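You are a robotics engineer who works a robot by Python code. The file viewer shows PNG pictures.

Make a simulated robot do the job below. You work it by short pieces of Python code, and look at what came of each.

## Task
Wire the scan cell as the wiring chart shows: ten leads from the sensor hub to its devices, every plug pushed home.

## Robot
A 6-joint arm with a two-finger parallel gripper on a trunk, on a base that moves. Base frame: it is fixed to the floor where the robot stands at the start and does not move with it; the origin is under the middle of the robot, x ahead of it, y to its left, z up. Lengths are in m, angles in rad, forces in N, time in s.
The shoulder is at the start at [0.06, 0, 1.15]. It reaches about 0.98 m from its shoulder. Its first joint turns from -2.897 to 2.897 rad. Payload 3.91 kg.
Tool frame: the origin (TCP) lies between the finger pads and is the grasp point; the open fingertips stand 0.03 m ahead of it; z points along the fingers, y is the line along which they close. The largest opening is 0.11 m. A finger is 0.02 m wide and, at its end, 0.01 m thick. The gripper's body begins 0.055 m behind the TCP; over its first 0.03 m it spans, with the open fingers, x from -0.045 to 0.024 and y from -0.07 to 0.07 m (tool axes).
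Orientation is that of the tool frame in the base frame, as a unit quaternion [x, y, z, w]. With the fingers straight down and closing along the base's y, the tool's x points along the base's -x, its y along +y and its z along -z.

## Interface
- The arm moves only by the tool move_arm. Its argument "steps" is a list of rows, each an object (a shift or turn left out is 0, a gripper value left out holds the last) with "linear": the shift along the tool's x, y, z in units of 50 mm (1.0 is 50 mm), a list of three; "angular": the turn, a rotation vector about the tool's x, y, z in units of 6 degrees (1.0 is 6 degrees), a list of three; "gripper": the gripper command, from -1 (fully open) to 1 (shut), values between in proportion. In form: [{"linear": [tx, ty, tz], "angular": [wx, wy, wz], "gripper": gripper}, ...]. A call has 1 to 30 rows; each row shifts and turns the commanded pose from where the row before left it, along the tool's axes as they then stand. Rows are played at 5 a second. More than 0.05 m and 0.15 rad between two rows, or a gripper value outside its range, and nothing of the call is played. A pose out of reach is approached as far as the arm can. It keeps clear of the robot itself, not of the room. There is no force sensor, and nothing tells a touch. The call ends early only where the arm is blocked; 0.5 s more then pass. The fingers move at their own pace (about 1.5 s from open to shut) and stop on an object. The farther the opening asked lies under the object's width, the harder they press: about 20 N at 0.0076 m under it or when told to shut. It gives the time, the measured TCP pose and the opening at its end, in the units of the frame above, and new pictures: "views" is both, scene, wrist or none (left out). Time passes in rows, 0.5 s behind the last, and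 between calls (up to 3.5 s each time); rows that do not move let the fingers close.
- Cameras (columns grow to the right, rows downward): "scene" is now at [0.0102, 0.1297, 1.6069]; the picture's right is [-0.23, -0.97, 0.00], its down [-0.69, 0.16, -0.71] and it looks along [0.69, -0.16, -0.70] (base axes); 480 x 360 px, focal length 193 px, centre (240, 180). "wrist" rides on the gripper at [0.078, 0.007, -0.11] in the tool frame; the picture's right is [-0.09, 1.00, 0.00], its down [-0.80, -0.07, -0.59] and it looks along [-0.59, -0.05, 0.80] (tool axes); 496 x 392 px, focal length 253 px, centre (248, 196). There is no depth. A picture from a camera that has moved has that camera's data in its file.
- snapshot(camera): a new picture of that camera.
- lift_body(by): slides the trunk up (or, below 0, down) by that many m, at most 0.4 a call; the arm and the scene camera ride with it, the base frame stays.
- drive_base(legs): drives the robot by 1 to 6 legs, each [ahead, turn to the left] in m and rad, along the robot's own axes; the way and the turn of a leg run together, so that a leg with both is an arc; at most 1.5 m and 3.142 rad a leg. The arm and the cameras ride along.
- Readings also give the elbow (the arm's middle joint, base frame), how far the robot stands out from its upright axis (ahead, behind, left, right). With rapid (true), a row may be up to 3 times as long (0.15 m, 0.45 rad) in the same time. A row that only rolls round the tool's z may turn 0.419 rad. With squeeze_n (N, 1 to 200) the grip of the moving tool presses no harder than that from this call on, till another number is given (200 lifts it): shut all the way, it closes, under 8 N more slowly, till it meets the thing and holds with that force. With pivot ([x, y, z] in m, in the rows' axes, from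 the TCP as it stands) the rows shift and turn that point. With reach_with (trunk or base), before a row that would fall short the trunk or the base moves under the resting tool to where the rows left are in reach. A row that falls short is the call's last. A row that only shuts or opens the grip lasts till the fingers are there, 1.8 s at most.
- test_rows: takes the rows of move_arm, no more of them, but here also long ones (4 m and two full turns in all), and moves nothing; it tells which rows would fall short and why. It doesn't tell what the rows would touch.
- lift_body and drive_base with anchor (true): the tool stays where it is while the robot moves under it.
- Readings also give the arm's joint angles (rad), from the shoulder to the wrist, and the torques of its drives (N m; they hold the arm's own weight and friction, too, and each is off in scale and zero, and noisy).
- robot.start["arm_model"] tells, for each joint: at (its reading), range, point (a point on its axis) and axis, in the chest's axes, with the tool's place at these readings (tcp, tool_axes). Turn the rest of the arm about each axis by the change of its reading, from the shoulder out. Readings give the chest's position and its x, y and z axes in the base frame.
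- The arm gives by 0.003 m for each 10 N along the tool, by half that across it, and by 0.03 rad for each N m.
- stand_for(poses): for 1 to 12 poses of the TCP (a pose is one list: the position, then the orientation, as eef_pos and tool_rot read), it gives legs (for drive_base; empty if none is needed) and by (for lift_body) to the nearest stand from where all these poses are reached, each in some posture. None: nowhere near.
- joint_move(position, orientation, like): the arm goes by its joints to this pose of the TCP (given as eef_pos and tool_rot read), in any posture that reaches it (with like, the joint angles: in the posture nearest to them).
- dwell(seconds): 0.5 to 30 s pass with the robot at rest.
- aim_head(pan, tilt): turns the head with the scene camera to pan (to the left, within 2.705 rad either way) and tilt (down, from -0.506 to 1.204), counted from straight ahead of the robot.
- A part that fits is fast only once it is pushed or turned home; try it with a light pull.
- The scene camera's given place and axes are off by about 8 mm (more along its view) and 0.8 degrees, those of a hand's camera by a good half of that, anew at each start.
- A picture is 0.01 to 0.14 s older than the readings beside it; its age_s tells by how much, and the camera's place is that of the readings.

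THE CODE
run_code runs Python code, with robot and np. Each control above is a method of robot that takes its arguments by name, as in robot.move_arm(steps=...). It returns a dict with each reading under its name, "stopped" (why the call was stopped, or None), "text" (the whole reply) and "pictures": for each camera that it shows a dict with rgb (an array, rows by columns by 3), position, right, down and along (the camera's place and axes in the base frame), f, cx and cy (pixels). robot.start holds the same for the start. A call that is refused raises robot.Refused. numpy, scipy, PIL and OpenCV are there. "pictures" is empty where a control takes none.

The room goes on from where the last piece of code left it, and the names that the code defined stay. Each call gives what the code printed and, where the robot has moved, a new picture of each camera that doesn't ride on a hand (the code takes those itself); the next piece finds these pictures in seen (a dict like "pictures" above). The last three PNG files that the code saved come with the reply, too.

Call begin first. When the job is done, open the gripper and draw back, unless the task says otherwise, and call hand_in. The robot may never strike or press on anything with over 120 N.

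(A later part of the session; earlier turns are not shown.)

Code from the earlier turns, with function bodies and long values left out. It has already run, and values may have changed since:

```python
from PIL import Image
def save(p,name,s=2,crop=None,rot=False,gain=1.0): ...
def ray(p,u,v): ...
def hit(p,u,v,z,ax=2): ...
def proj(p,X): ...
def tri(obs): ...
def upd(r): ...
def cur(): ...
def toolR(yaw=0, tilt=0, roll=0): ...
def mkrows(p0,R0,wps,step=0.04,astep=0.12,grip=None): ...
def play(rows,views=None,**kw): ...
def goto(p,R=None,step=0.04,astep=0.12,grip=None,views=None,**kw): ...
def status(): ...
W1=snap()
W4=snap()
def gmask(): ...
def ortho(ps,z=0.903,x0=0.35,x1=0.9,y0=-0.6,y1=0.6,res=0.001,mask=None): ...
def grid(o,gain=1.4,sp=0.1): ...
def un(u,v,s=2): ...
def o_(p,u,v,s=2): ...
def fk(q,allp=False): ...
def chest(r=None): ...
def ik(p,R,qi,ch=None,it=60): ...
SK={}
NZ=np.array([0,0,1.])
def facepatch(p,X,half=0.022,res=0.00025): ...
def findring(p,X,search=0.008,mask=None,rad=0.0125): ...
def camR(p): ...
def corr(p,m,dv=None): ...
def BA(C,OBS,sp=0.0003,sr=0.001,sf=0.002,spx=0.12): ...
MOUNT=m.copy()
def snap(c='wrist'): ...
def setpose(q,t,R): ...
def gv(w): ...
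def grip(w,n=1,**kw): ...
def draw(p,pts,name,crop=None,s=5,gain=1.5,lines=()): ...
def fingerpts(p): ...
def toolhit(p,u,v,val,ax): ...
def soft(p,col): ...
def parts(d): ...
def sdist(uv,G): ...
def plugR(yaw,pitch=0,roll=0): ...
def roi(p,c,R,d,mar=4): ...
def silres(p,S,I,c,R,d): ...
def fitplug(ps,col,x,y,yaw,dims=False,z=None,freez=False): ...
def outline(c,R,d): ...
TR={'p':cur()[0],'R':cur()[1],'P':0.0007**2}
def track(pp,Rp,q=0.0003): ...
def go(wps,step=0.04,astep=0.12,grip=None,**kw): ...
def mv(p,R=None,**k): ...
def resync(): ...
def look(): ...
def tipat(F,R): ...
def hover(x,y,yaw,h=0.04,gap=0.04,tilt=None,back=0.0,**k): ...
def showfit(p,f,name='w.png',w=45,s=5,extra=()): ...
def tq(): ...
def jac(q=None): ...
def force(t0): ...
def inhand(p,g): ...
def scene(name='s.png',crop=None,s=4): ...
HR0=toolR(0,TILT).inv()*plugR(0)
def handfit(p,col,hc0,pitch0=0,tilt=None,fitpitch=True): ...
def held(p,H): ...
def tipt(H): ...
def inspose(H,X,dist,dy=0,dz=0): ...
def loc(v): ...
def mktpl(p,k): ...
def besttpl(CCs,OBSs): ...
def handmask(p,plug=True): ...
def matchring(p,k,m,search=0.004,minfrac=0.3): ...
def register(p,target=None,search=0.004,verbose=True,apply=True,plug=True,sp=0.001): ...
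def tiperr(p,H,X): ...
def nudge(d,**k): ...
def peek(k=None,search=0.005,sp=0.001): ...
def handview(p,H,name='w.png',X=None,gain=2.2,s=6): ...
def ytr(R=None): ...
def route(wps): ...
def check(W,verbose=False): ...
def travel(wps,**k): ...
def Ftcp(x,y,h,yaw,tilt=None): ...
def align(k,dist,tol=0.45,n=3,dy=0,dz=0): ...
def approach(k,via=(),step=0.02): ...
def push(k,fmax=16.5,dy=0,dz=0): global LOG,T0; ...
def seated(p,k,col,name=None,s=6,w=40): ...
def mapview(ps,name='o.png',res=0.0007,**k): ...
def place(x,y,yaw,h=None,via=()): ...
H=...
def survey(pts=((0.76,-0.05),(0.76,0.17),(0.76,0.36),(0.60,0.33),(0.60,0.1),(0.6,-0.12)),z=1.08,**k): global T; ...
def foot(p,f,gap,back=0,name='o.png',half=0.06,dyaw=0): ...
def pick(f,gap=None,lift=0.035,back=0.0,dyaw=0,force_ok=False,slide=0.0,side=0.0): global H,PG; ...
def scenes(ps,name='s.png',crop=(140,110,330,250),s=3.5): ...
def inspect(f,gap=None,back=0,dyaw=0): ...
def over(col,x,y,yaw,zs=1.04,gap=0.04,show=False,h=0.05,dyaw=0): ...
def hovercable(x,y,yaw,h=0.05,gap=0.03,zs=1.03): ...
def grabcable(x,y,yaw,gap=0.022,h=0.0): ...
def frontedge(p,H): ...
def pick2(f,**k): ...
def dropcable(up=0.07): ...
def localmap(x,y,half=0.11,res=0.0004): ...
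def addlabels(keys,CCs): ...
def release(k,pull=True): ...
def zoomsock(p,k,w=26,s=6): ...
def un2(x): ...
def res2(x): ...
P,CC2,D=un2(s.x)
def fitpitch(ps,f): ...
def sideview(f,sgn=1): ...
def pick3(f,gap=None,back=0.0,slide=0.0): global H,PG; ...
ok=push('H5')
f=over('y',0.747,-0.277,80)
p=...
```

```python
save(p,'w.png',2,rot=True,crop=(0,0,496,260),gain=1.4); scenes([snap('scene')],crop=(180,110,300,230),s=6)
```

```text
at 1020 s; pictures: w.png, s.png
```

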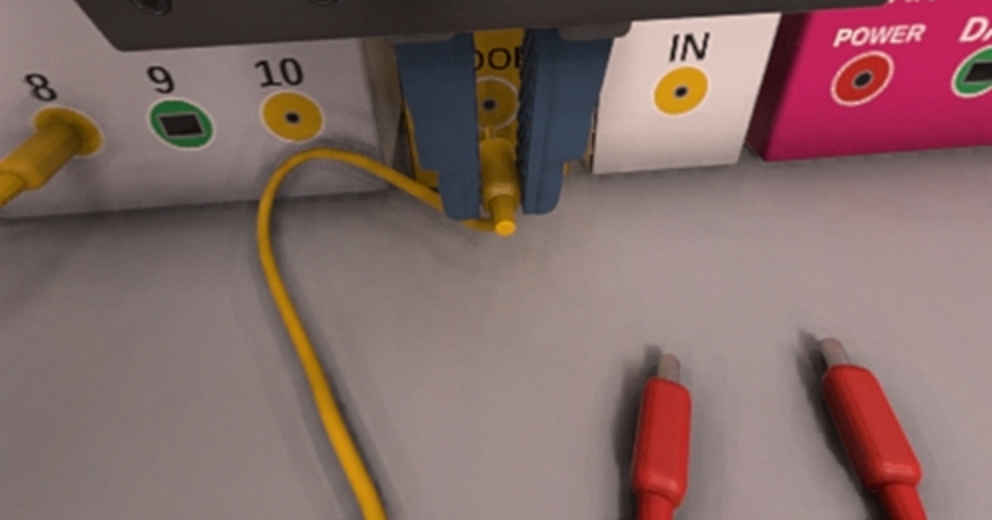

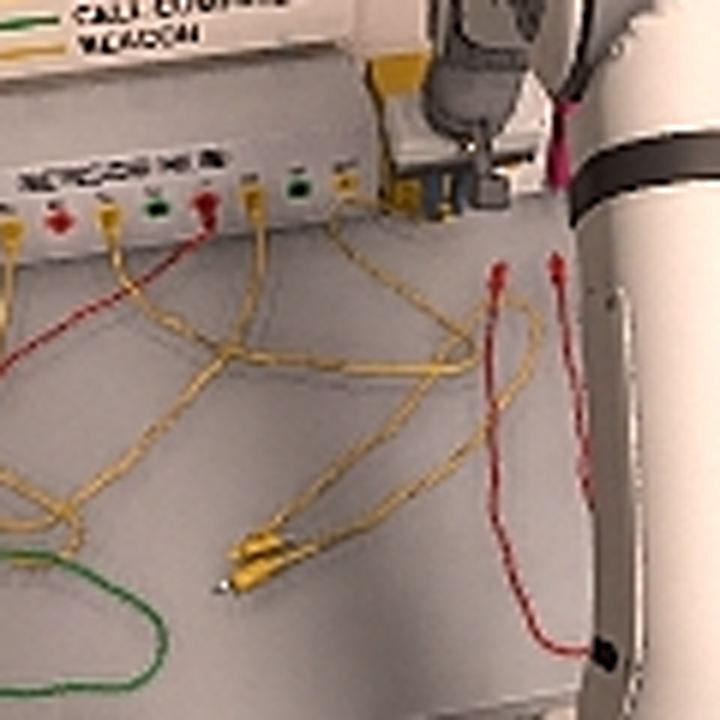

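```python
mv(TR['p']+[-0.03,0,0.02],step=0.015)
travel([([0.72,-0.40,1.02],-2,20),([0.56,-0.40,1.04],-2,10),([0.70,-0.38,1.04],-2,20)],step=0.015)
p=approach('Int',via=[([0.82,-0.36,1.0],-2,20)],step=0.015); Image.open('w.png').save('w0.png')
scenes([snap('scene')],crop=(180,110,300,230),s=5)
```

```text
aligned Int [-14.1106  -0.2193  -0.8884]
at 1032 s; pictures: scene, w.png, w0.png, s.png
```

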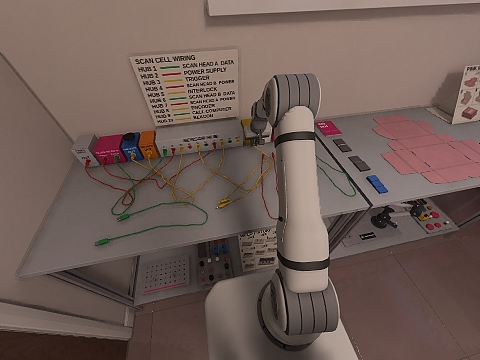

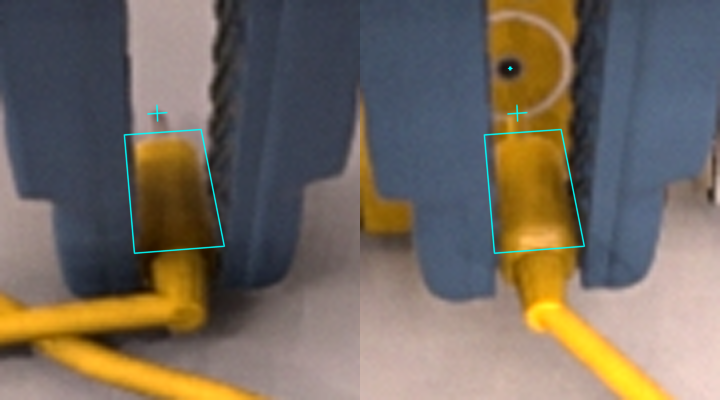

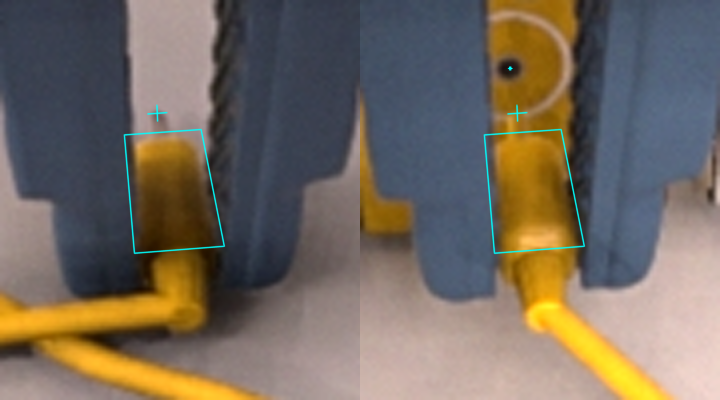

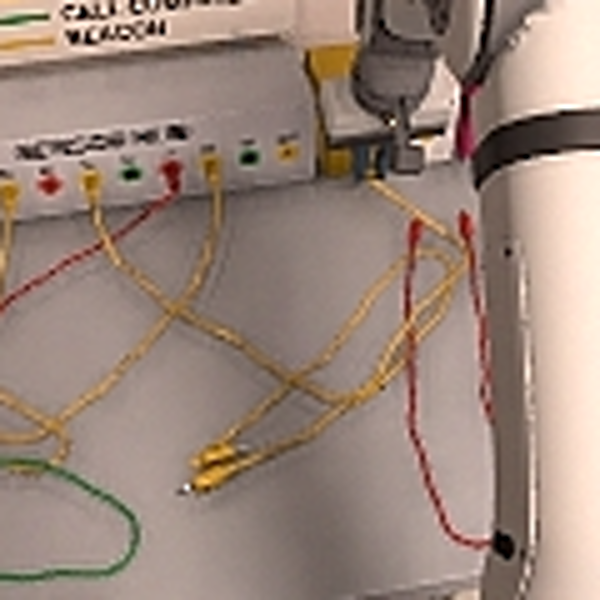

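```python
mv(TR['p']+[-0.03,0,0.03],step=0.015)
travel([([0.76,-0.28,1.12],-2,20),([0.58,-0.22,1.14],-2,10),([0.70,-0.25,1.08],-15,20),([0.79,-0.30,1.01],-15,20)],step=0.015)
p=approach('Int',step=0.015)
scenes([snap('scene')],crop=(180,110,300,230),s=5)
```

```text
aligned Int [-14.3817   0.1213  -0.4937]
at 1047 s; pictures: scene, w.png, s.png
```

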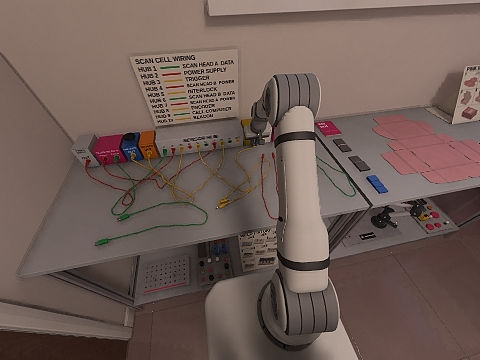

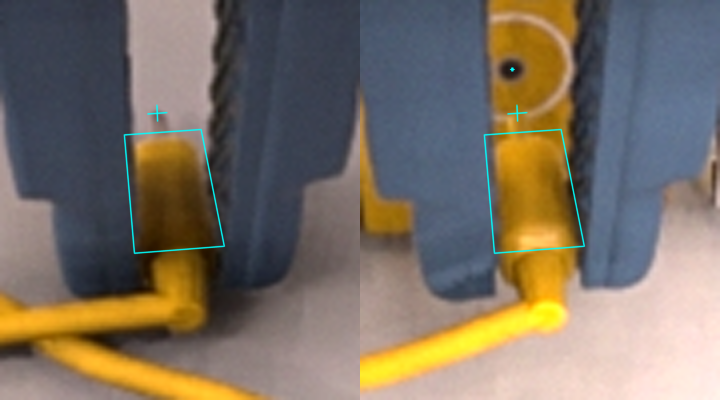

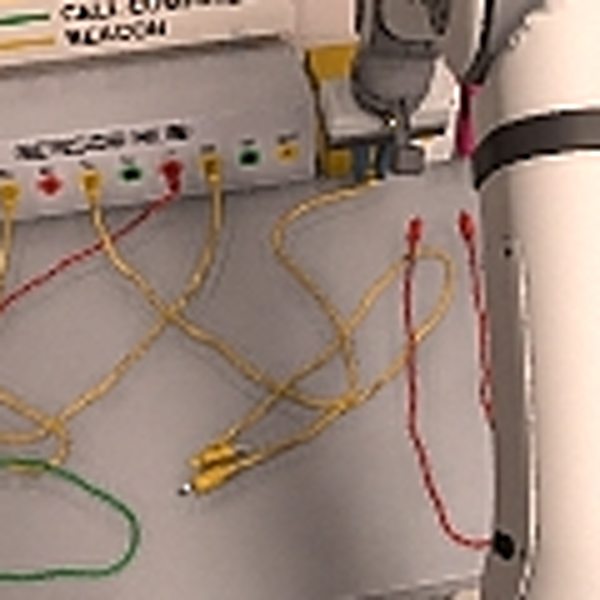

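```python
ok=push('Int'); print(ok)
if ok:
    release('Int'); f=over('r',0.81,-0.39,-24); inspect(f)
```

```text
aligned Int [-4.1943  0.2494 -0.2322]
-0.9/2N 1.0/1N 2.4/2N 4.0/2N 6.1/2N 7.6/2N 8.3/7N 9.0/8N 10.0/11N 12.6/8N 14.0/12N 14.1/14N 14.1/15N 14.5/17N lat [ 0.2311 -0.5004] F [17.0322  1.5821  2.0893]
True
pull -2.2 N, moved 0.3 mm
fit [ 0.8117 -0.3899  0.8854] yaw -26.9 rms 0.06 q [0.148, 0.611, 0.0, 1.71, -0.18, 0.482, 0.382]
at 1063 s; pictures: scene, w.png, o.png
```

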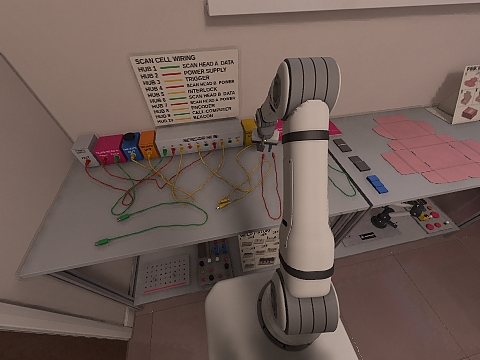

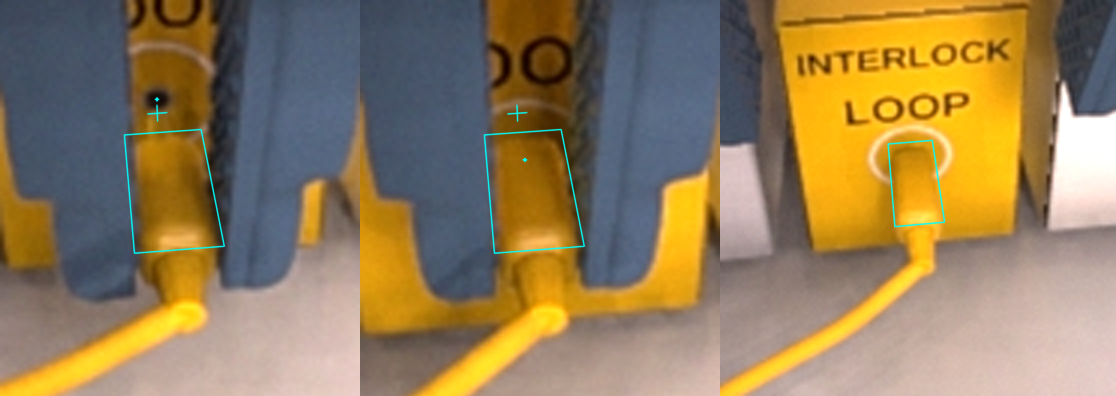

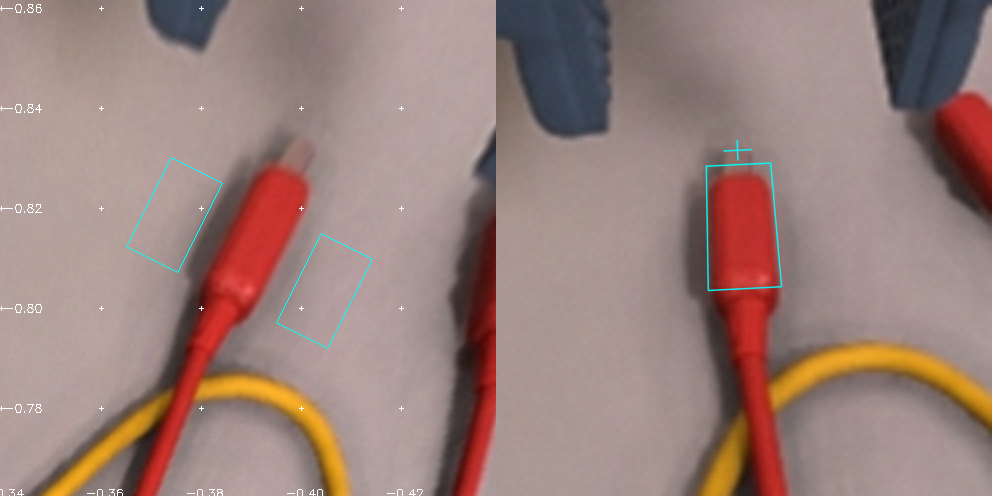

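```python
g=sideview(f,-1); Image.open('o.png').save('w0.png')
if abs(g['pitch'])<2.5: g['pitch']=0.0
if pick3(g):
    p=approach('H4',via=[([0.76,-0.36,1.10],-15,20),([0.72,-0.12,1.15],-2,20),([0.82,-0.05,1.05],-2,20)])
```

```text
c [ 0.8125 -0.3903  0.8843] yaw -26.6 pitch -0.8 rms 0.07
hc [-0.0016 -0.0001  0.0287] gap 0.0109 Fz 1.1 front edge 9.4 -> 9.2
aligned H4 [-14.7534  -0.5277   0.7842]
at 1086 s; pictures: scene, o.png, w0.png, w.png
```

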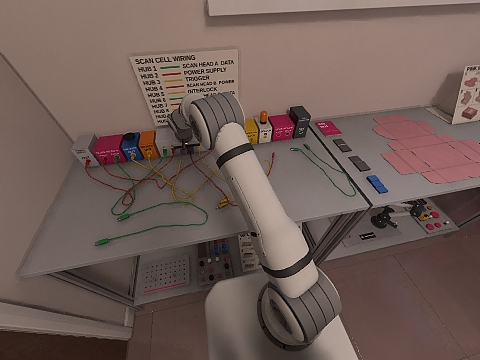

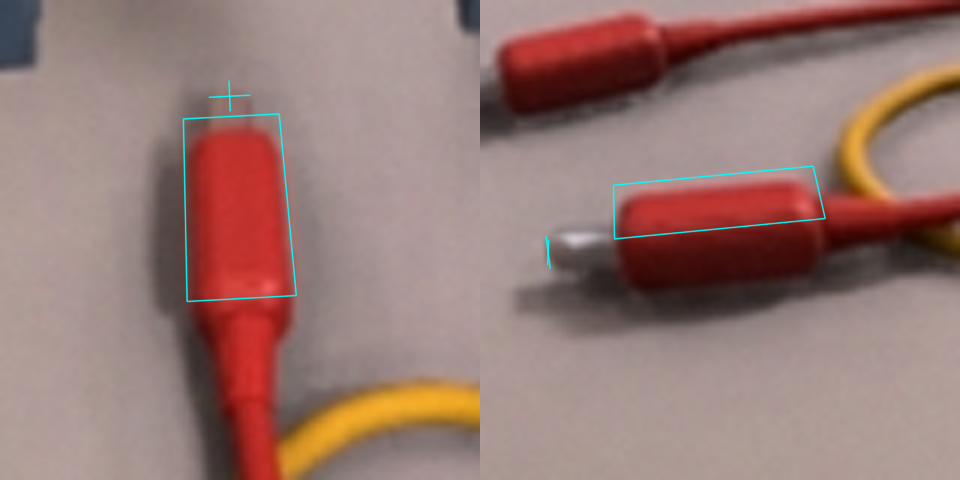

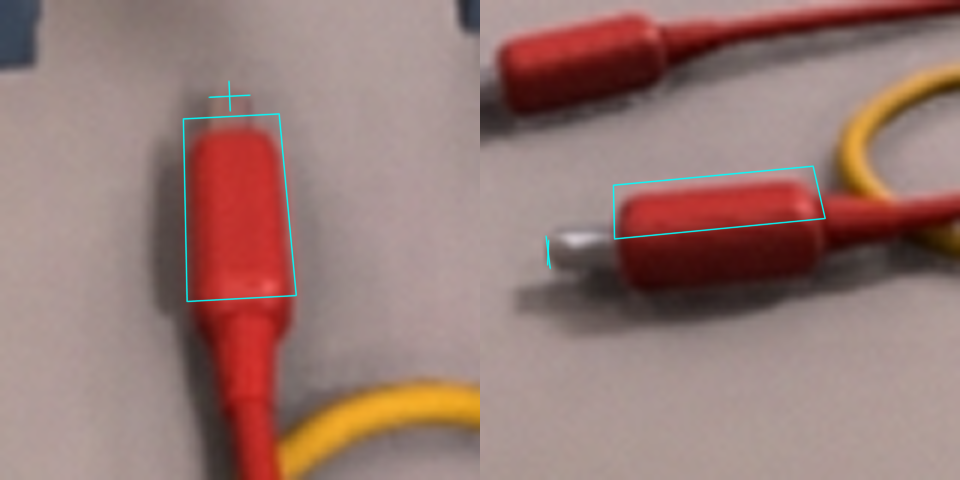

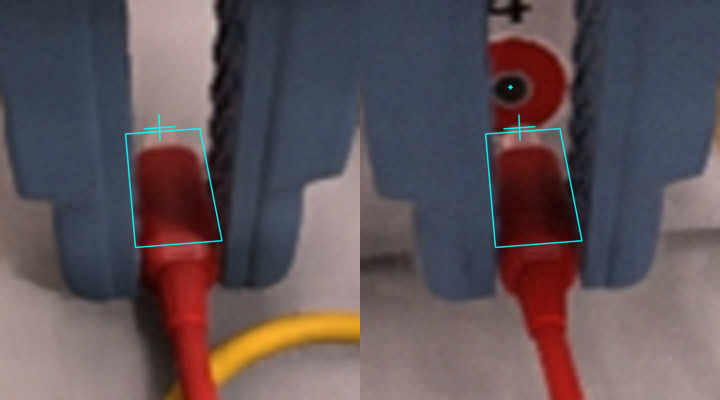

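```python
H['hc']=H['hc']+HR0.apply([-0.0017,0,0])
ok=push('H4'); print(ok)
if ok:
    release('H4'); survey(pts=((0.76,-0.15),(0.76,-0.42),(0.58,-0.38),(0.58,-0.13)),z=1.06,x0=0.42,x1=0.93,y0=-0.62,y1=0.05,res=0.0007)
```

```text
aligned H4 [-3.3759 -0.293  -0.128 ]
-0.1/-0N 1.1/2N 2.0/4N 3.3/5N 4.0/7N 5.1/10N 8.0/8N 9.3/10N 9.3/15N 9.3/17N lat [-0.0017 -0.2531] F [16.9138 -3.3473  2.143 ]
True
pull -4.0 N, moved 0.5 mm
at 1106 s; pictures: scene, w.png, o.png
```

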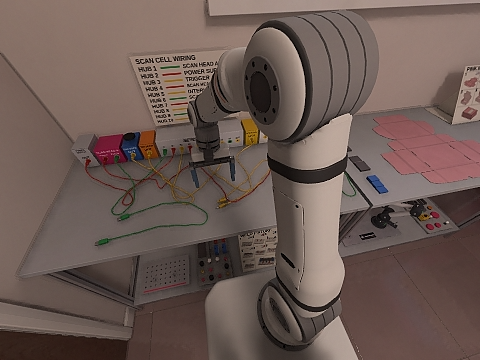

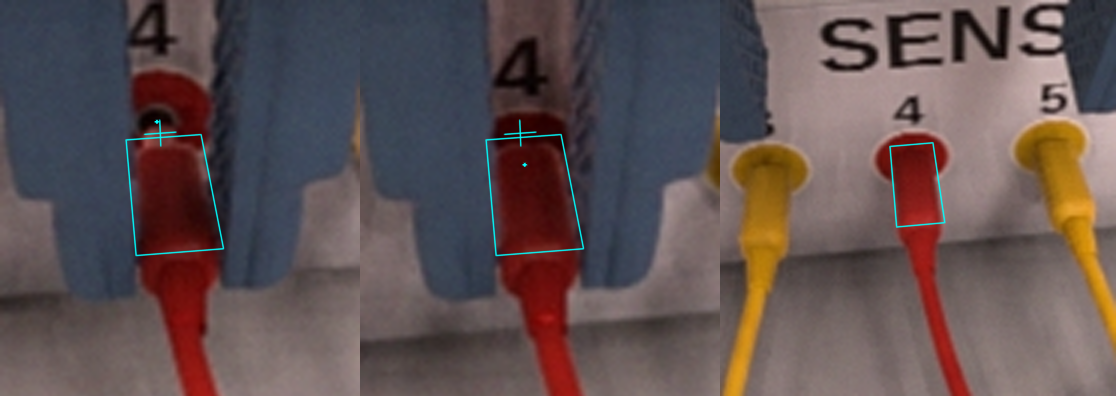

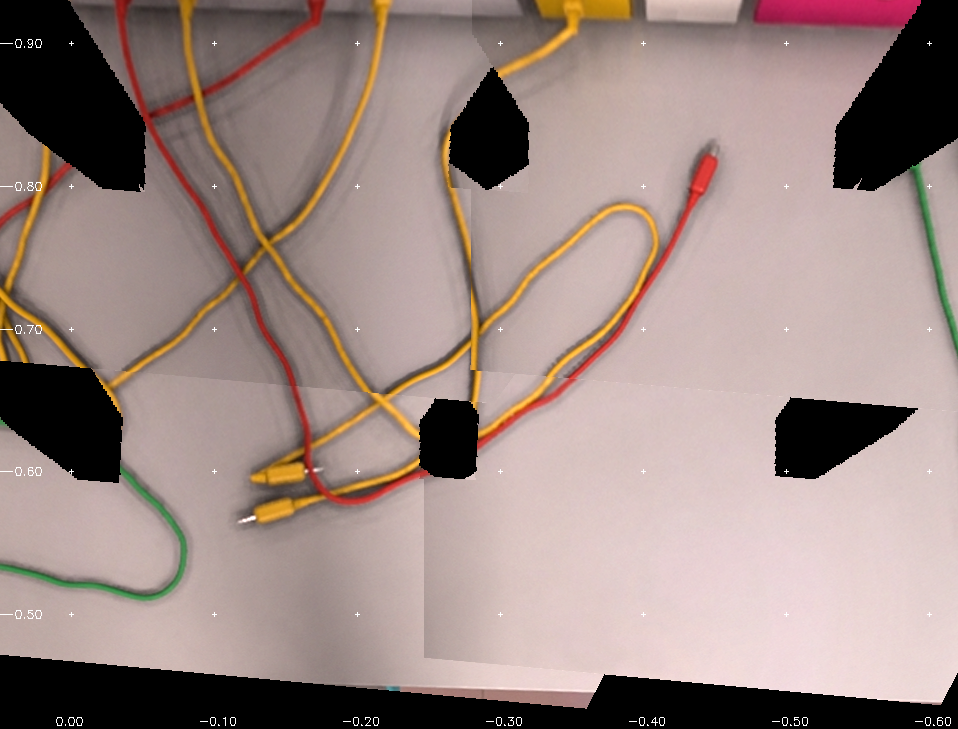

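```python
f=over('r',0.81,-0.442,-24); inspect(f)
if f['rms']<0.14 and pick2(f):
    p=approach('Bpow',via=[([0.76,-0.46,1.12],-15,20),([0.72,-0.56,1.16],-2,20),([0.78,-0.52,1.04],-2,20)])
```

```text
fit [ 0.8082 -0.4416  0.8854] yaw -24.5 rms 0.06 q [0.239, 0.635, 0.0, 1.665, -0.101, 0.499, 0.223]
grasp h 0.0032 s 0.0003 gap 0.0108 Fz -1.1
front edge 11.0 -> 10.8
aligned Bpow [-14.6414   0.5358   0.0394]
at 1124 s; pictures: scene, o.png, w.png
```

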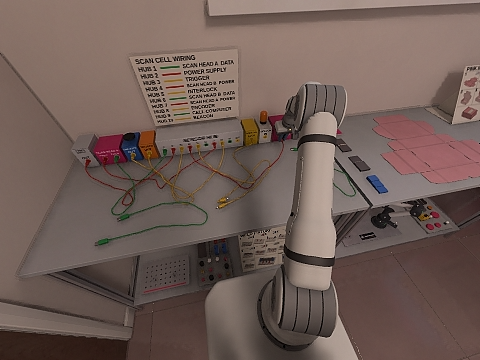

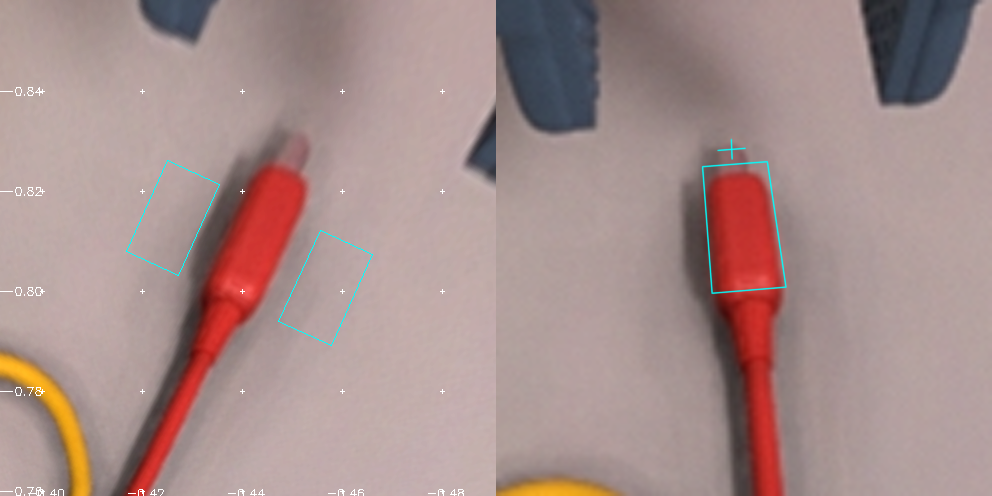

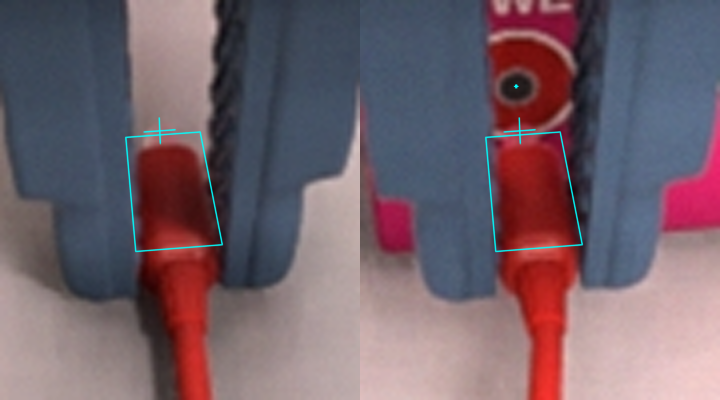

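```python
ok=push('Bpow'); print(ok)
if ok:
    release('Bpow'); survey(pts=((0.76,-0.45),(0.76,-0.2),(0.60,-0.17),(0.6,-0.4)),z=1.06,x0=0.42,x1=0.93,y0=-0.66,y1=0.02,res=0.0007)
```

```text
aligned Bpow [-5.0471 -0.0358 -0.1726]
-0.9/-1N 0.5/1N 1.8/2N 3.0/5N 4.3/7N 4.9/9N 6.1/12N 9.3/9N 10.1/12N 10.1/15N 10.1/16N 10.5/18N lat [ 0.0429 -0.5931] F [17.7013 -0.6548  2.373 ]
True
pull -2.1 N, moved 0.0 mm
at 1144 s; pictures: scene, w.png, o.png
```

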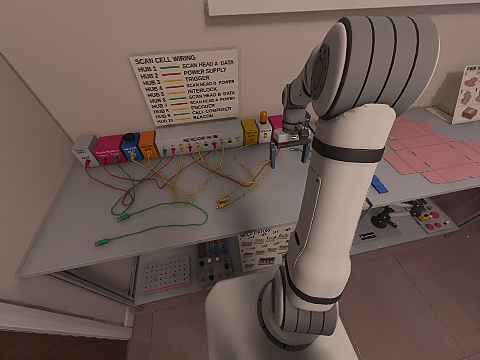

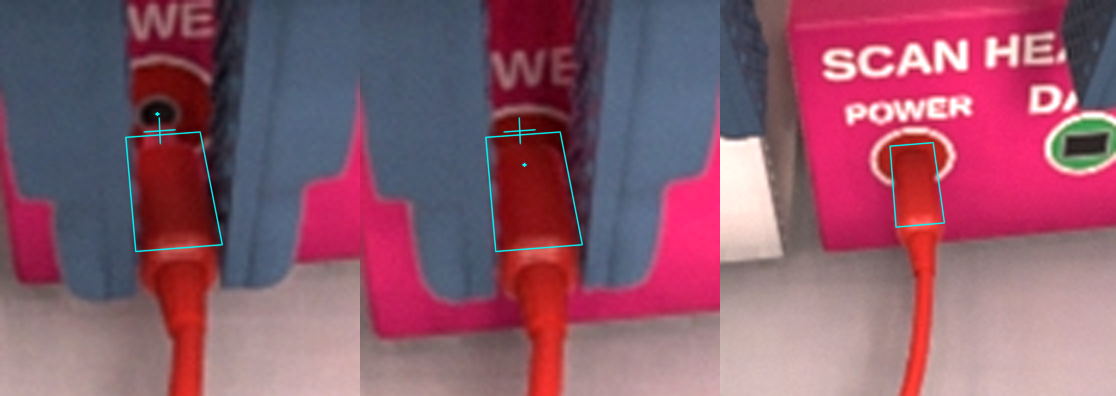

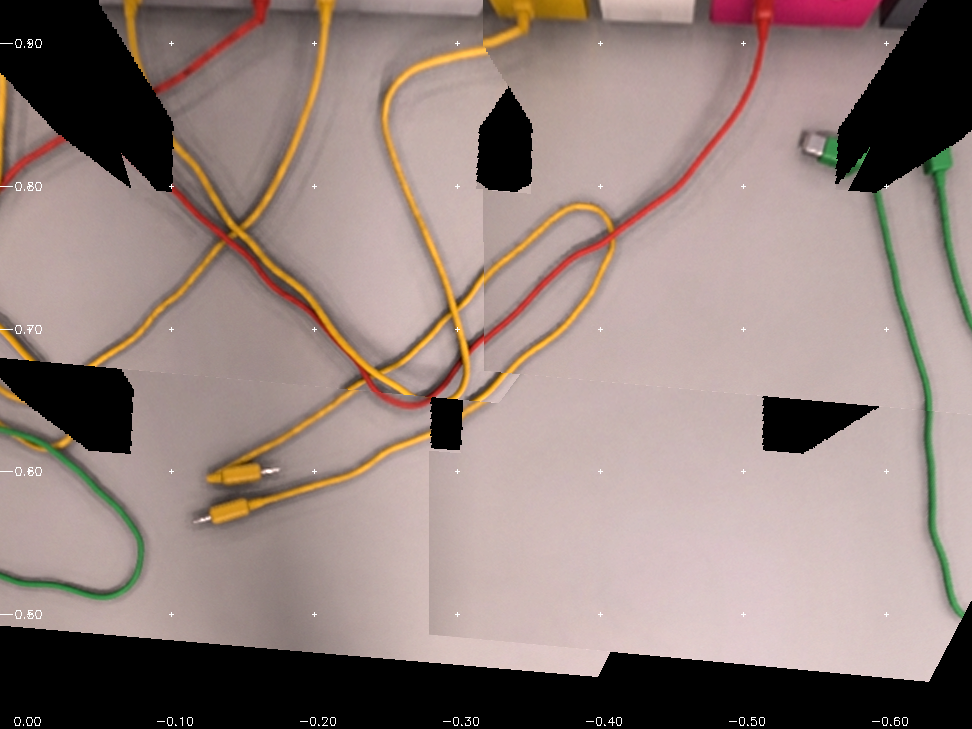

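```python
f=over('y',0.572,-0.14,103); inspect(f); Image.open('o.png').save('w0.png')
if f['rms']<0.16 and pick2(f):
    travel([([0.50,0.06,1.0],100,15),([0.50,0.24,1.12],90,15)],step=0.015); a=snap('scene')
    travel([([0.54,0.10,1.36],40,20),([0.56,-0.05,1.45],0,25)],step=0.015); b=snap('scene')
    scenes([a,b],crop=(170,110,320,240),s=4.5)
```

```text
fit [ 0.5743 -0.1415  0.8857] yaw 106.7 rms 0.08 q [-0.124, 0.332, 0.0, 2.222, 0.539, 0.716, -2.149]
off target by 0.0058 [ 0.0005 -0.0007  0.0058]
blocked, Fz -18.0
at 1151 s; pictures: scene, o.png, w0.png, w.png
```

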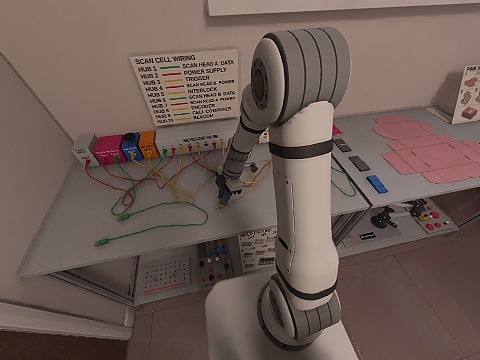

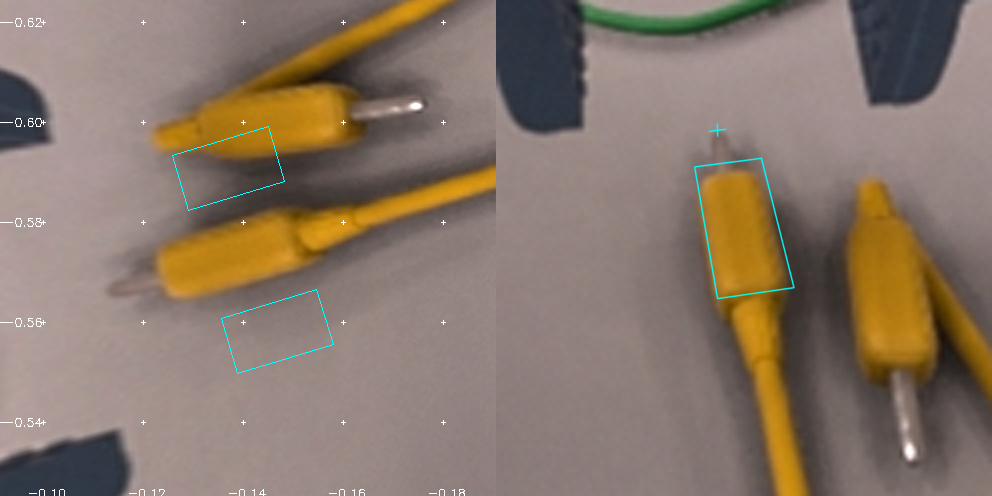

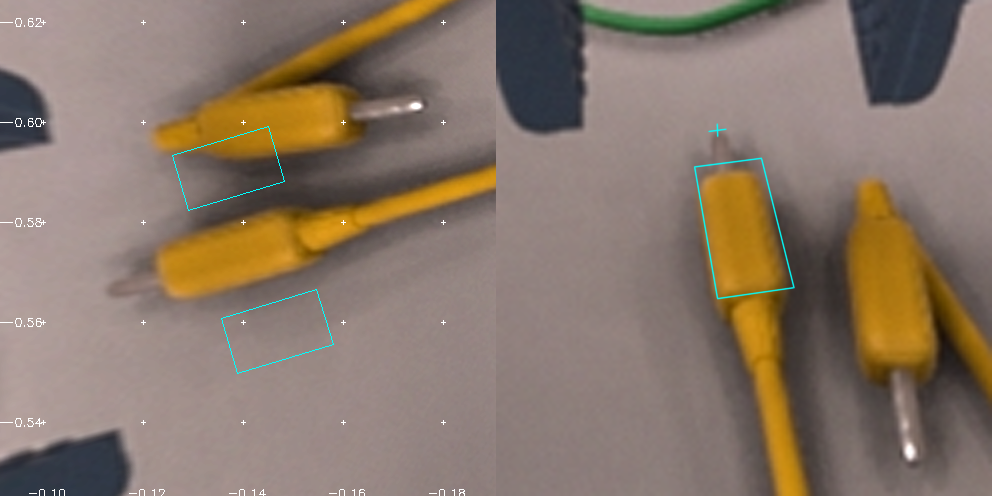

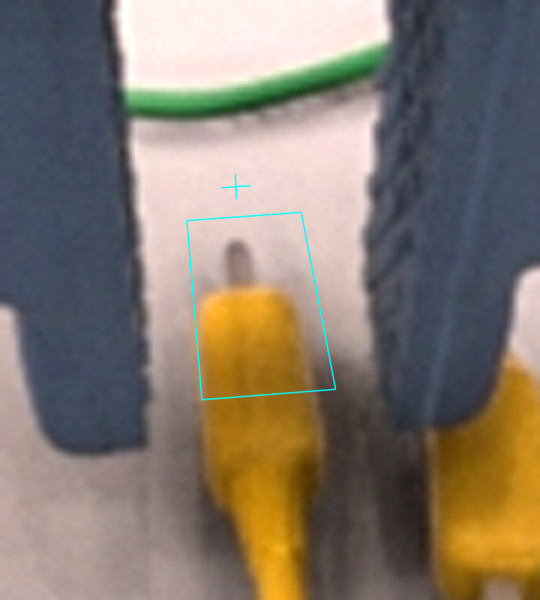

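```python
resync(); f=over('y',*f['c'][:2],f['yaw']); inspect(f,gap=0.018,back=0.028)
```

```text
fit [ 0.5742 -0.141   0.8857] yaw 106.9 rms 0.08 q [-0.124, 0.342, 0.0, 2.196, 0.51, 0.747, -2.185]
at 1152 s; pictures: scene, o.png
```

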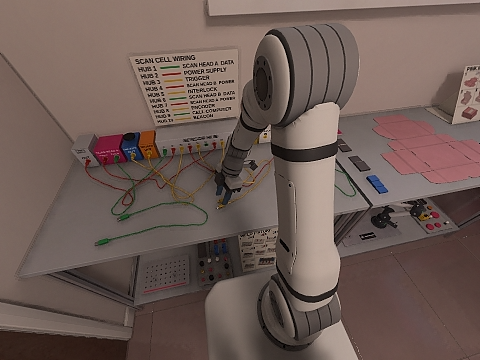

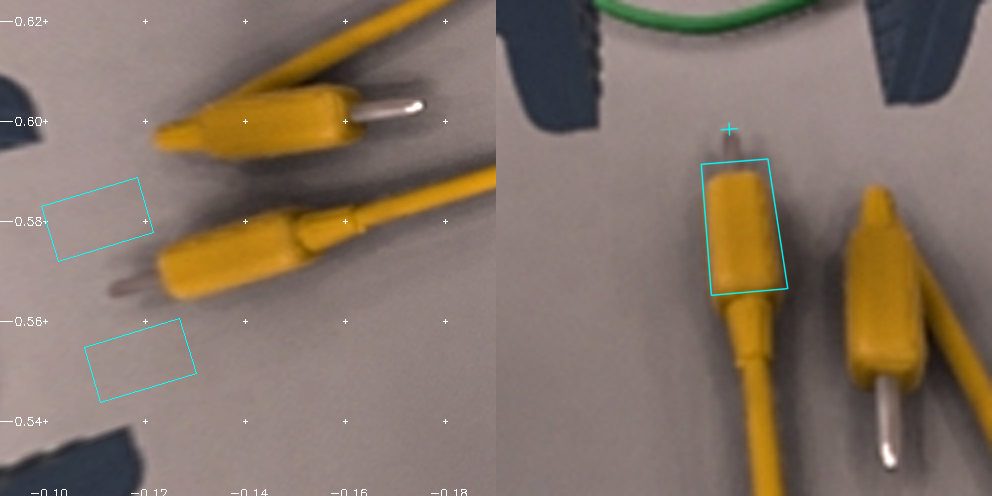

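```python
if pick2(f,gap=0.018,slide=0.028,side=0.001):
    travel([([0.50,0.06,1.0],100,15),([0.50,0.24,1.12],90,15)],step=0.015); a=snap('scene')
    travel([([0.54,0.10,1.36],40,20),([0.56,-0.05,1.45],0,25)],step=0.015); b=snap('scene')
    scenes([a,b],crop=(170,110,320,240),s=4.5)
```

```text
grasp h 0.0032 s 0.0002 gap 0.0110 Fz 0.6
front edge 10.4 -> 10.2
at 1175 s; pictures: scene, w.png, s.png
```

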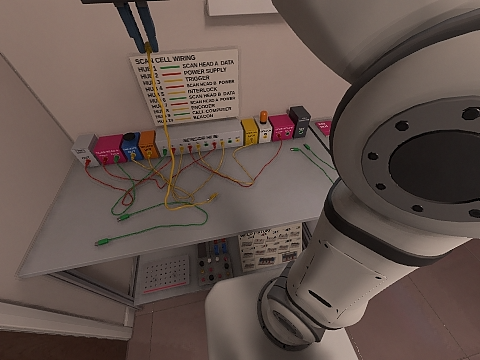

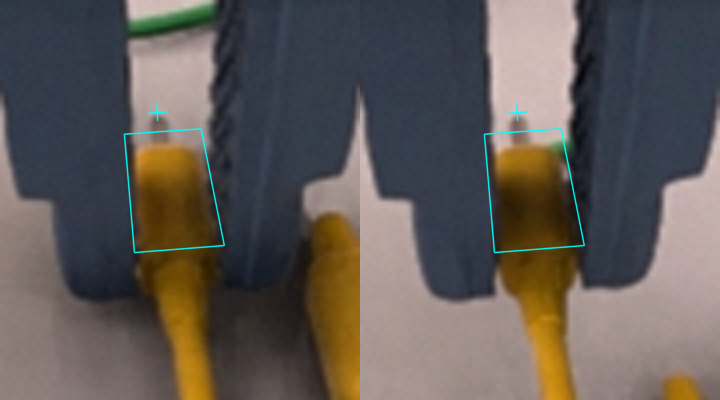

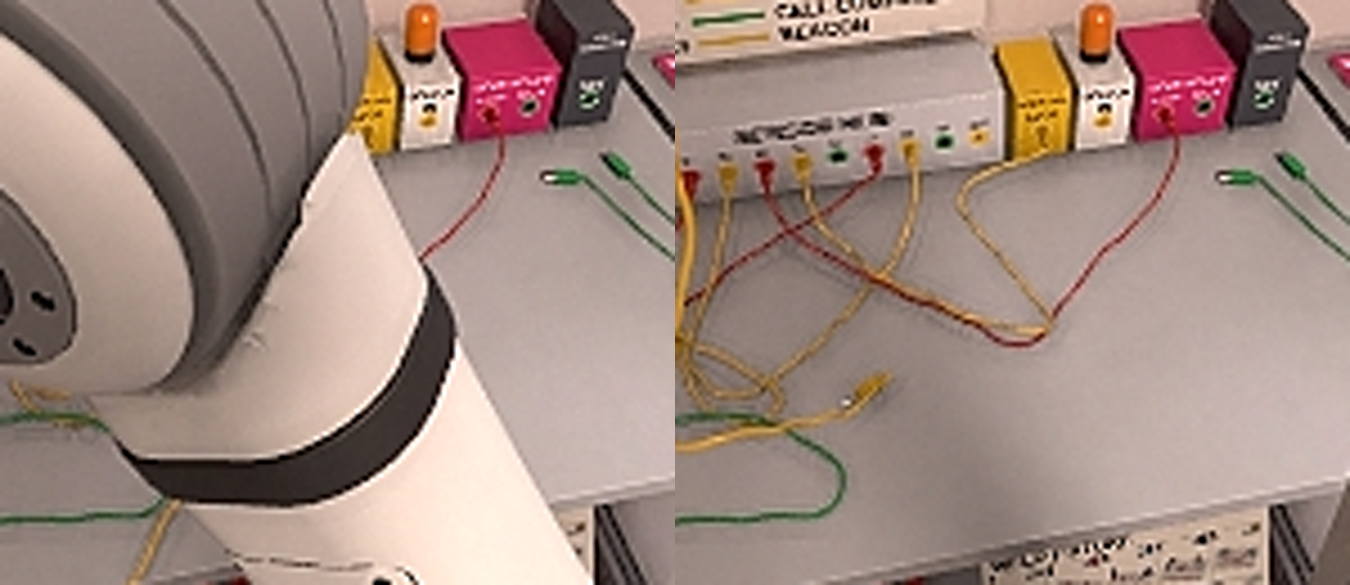

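```python
travel([([0.58,-0.14,1.68],0,62),([0.54,-0.52,1.68],0,62)],step=0.012); upd(robot.dwell(seconds=3))
travel([([0.54,-0.52,1.60],0,55),([0.66,-0.28,1.575],0,55),([0.70,-0.26,1.35],0,30),([0.78,-0.28,1.10],0,20)],step=0.012)
p=approach('H10'); scenes([snap('scene')],crop=(190,110,360,240),s=4.5)
```

```text
Traceback (most recent call last):
  File "code132", line 2, in <module>
    travel([([0.58,-0.14,1.68],0,62),([0.54,-0.52,1.68],0,62)],step=0.012); upd(robot.dwell(seconds=3))
    ~~~~~~^^^^^^^^^^^^^^^^^^^^^^^^^^^^^^^^^^^^^^^^^^^^^^^^^^^^^^^^^^^^^^^^
  File "code34", line 29, in travel
    if c: raise RuntimeError(c)
          ^^^^^^^^^^^^^^^^^^^^^
RuntimeError: unreachable at [ 0.54 -0.52  1.68] q [ 0.97  0.33  0.    0.19  0.86  1.74 -0.44]
at 1175 s; pictures: none, as the robot has not moved
```

```python
travel([([0.58,-0.14,1.67],0,62),([0.54,-0.51,1.67],-30,65)],step=0.012); upd(robot.dwell(seconds=3))
travel([([0.54,-0.51,1.60],-25,58),([0.66,-0.28,1.575],0,55),([0.70,-0.26,1.35],0,30),([0.78,-0.28,1.10],0,20)],step=0.012)
p=approach('H10'); scenes([snap('scene')],crop=(190,110,360,240),s=4.5)
```

```text
aligned H10 [-13.041    0.9021  -0.2613]
at 1209 s; pictures: scene, w.png, s.png
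```

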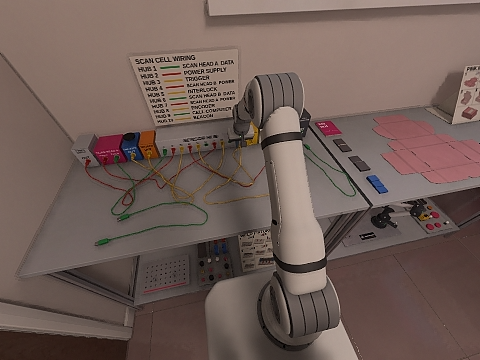

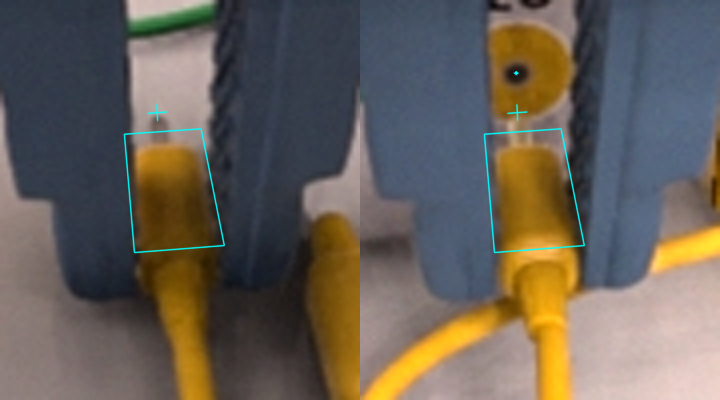

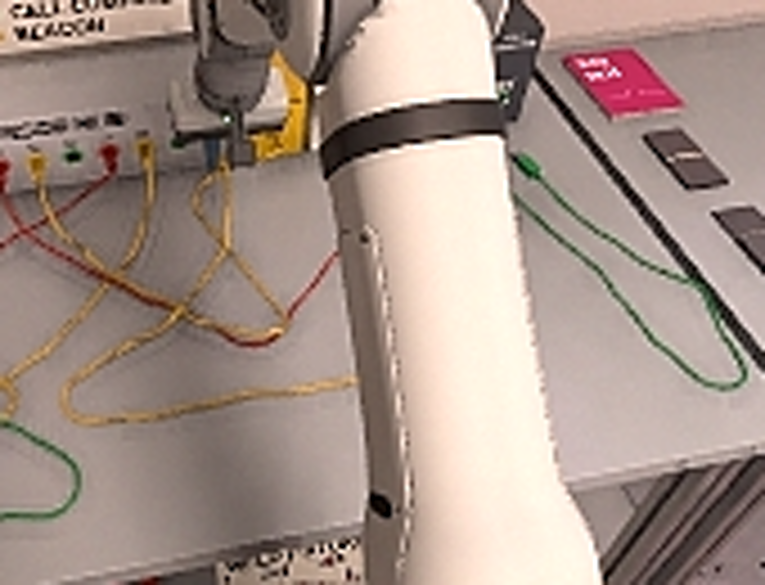

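```python
ok=push('H10'); print(ok)
if ok:
    release('H10'); survey(pts=((0.76,-0.3),(0.60,-0.2),(0.6,-0.48),(0.76,-0.55)),z=1.06,x0=0.42,x1=0.93,y0=-0.74,y1=-0.02,res=0.0007)
```

```text
aligned H10 [-4.3839 -0.2013  0.0875]
-0.7/-1N 0.8/-2N 2.9/-1N 4.4/-0N 5.8/2N 8.3/1N 9.1/0N 10.1/5N 11.0/7N 14.0/5N 15.6/5N 15.9/11N 15.9/14N 15.9/15N 17.1/15N lat [-0.1831 -0.5144] F [15.1881  1.1414  4.0487]
True
pull -2.2 N, moved 0.2 mm
at 1230 s; pictures: scene, w.png, o.png
```

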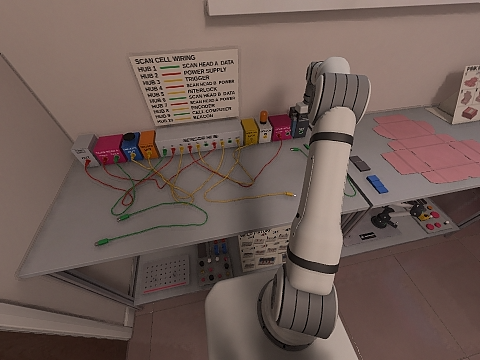

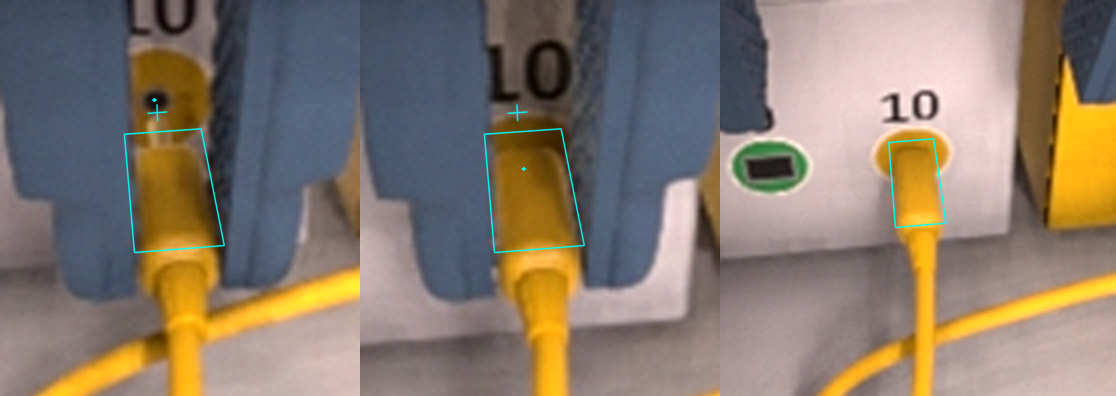

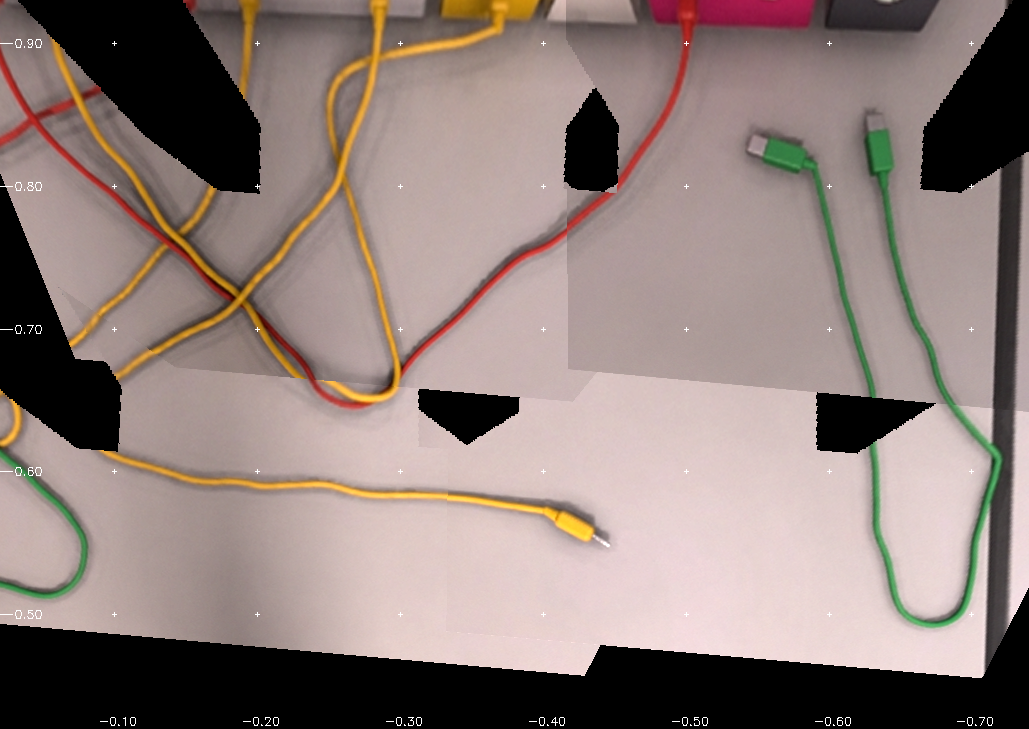

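```python
f=over('y',0.562,-0.421,-124); inspect(f)
if f['rms']<0.14 and pick2(f):
    p=approach('Bea',via=[([0.58,-0.46,1.04],-80,20),([0.70,-0.46,1.06],-20,20),([0.80,-0.435,1.02],-2,20)])
```

```text
fit [ 0.5641 -0.4195  0.8857] yaw -119.6 rms 0.10 q [0.197, 0.375, 0.0, 2.14, -0.463, 0.806, 2.285]
grasp h 0.0037 s 0.0001 gap 0.0108 Fz 0.5
front edge 11.2 -> 11.2
aligned Bea [-13.7242   0.3059  -0.9759]
at 1249 s; pictures: scene, o.png, w.png
```

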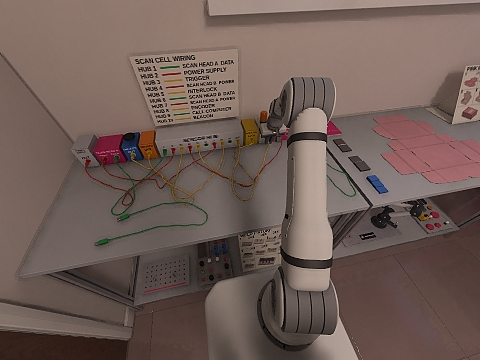

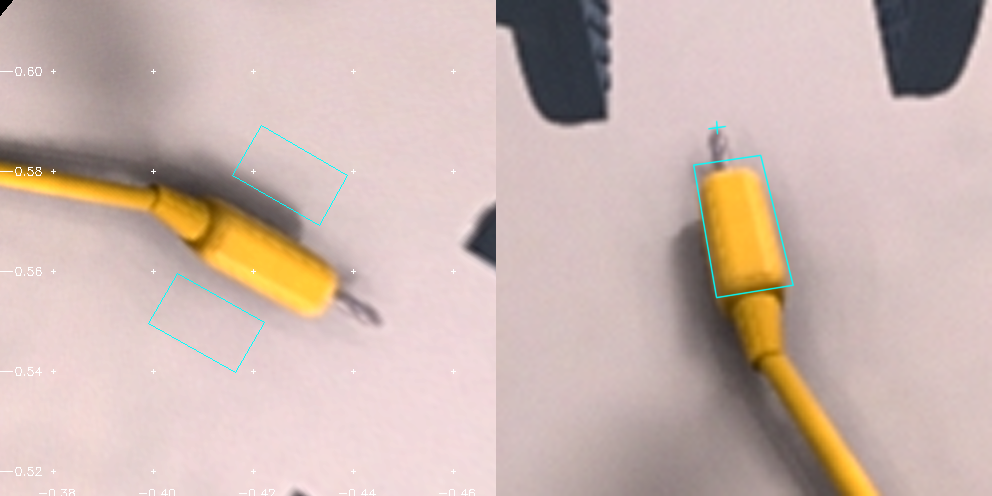

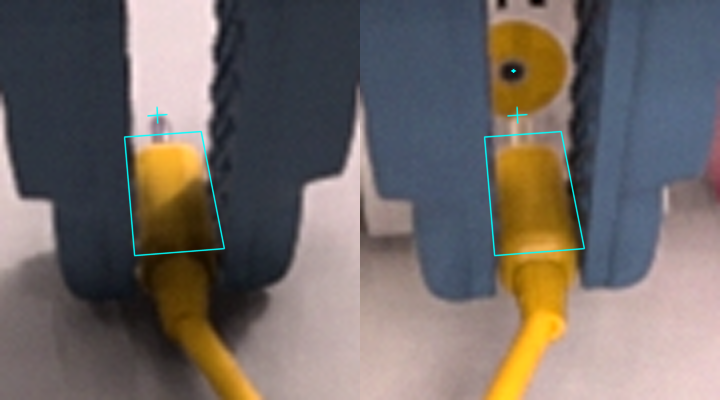

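```python
ok=push('Bea'); print(ok)
if ok: release('Bea')
q=CC2[-1]; im=facepatch(q,SK['Net']+NZ*0.04,0.09,0.0004)[0].copy()
q=W1; 
print(hit(corr(W1,MOUNT),*un(935,403),0.911,ax=0),hit(corr(W4,MOUNT),*un(655,345),0.911,ax=0))
save(np.hstack([im,facepatch(corr(W1,MOUNT),SK['Net']+NZ*0.04,0.09,0.0004)[0]]),'o.png',1,gain=2.0)
```

```text
aligned Bea [-3.9219  0.7841 -0.1093]
-0.9/1N 1.6/-1N 2.9/1N 4.3/3N 7.1/1N 8.5/3N 9.4/6N 10.2/8N 11.0/11N 14.7/8N 15.1/10N 15.2/15N 15.3/16N 16.2/15N 16.6/18N lat [-0.0464 -0.9676] F [17.8181  0.6092  1.7189]
True
pull -2.7 N, moved 0.1 mm
[ 0.911  -0.5823  1.0165] [ 0.911  -0.5952  1.0088]
at 1265 s; pictures: scene, w.png, o.png
```

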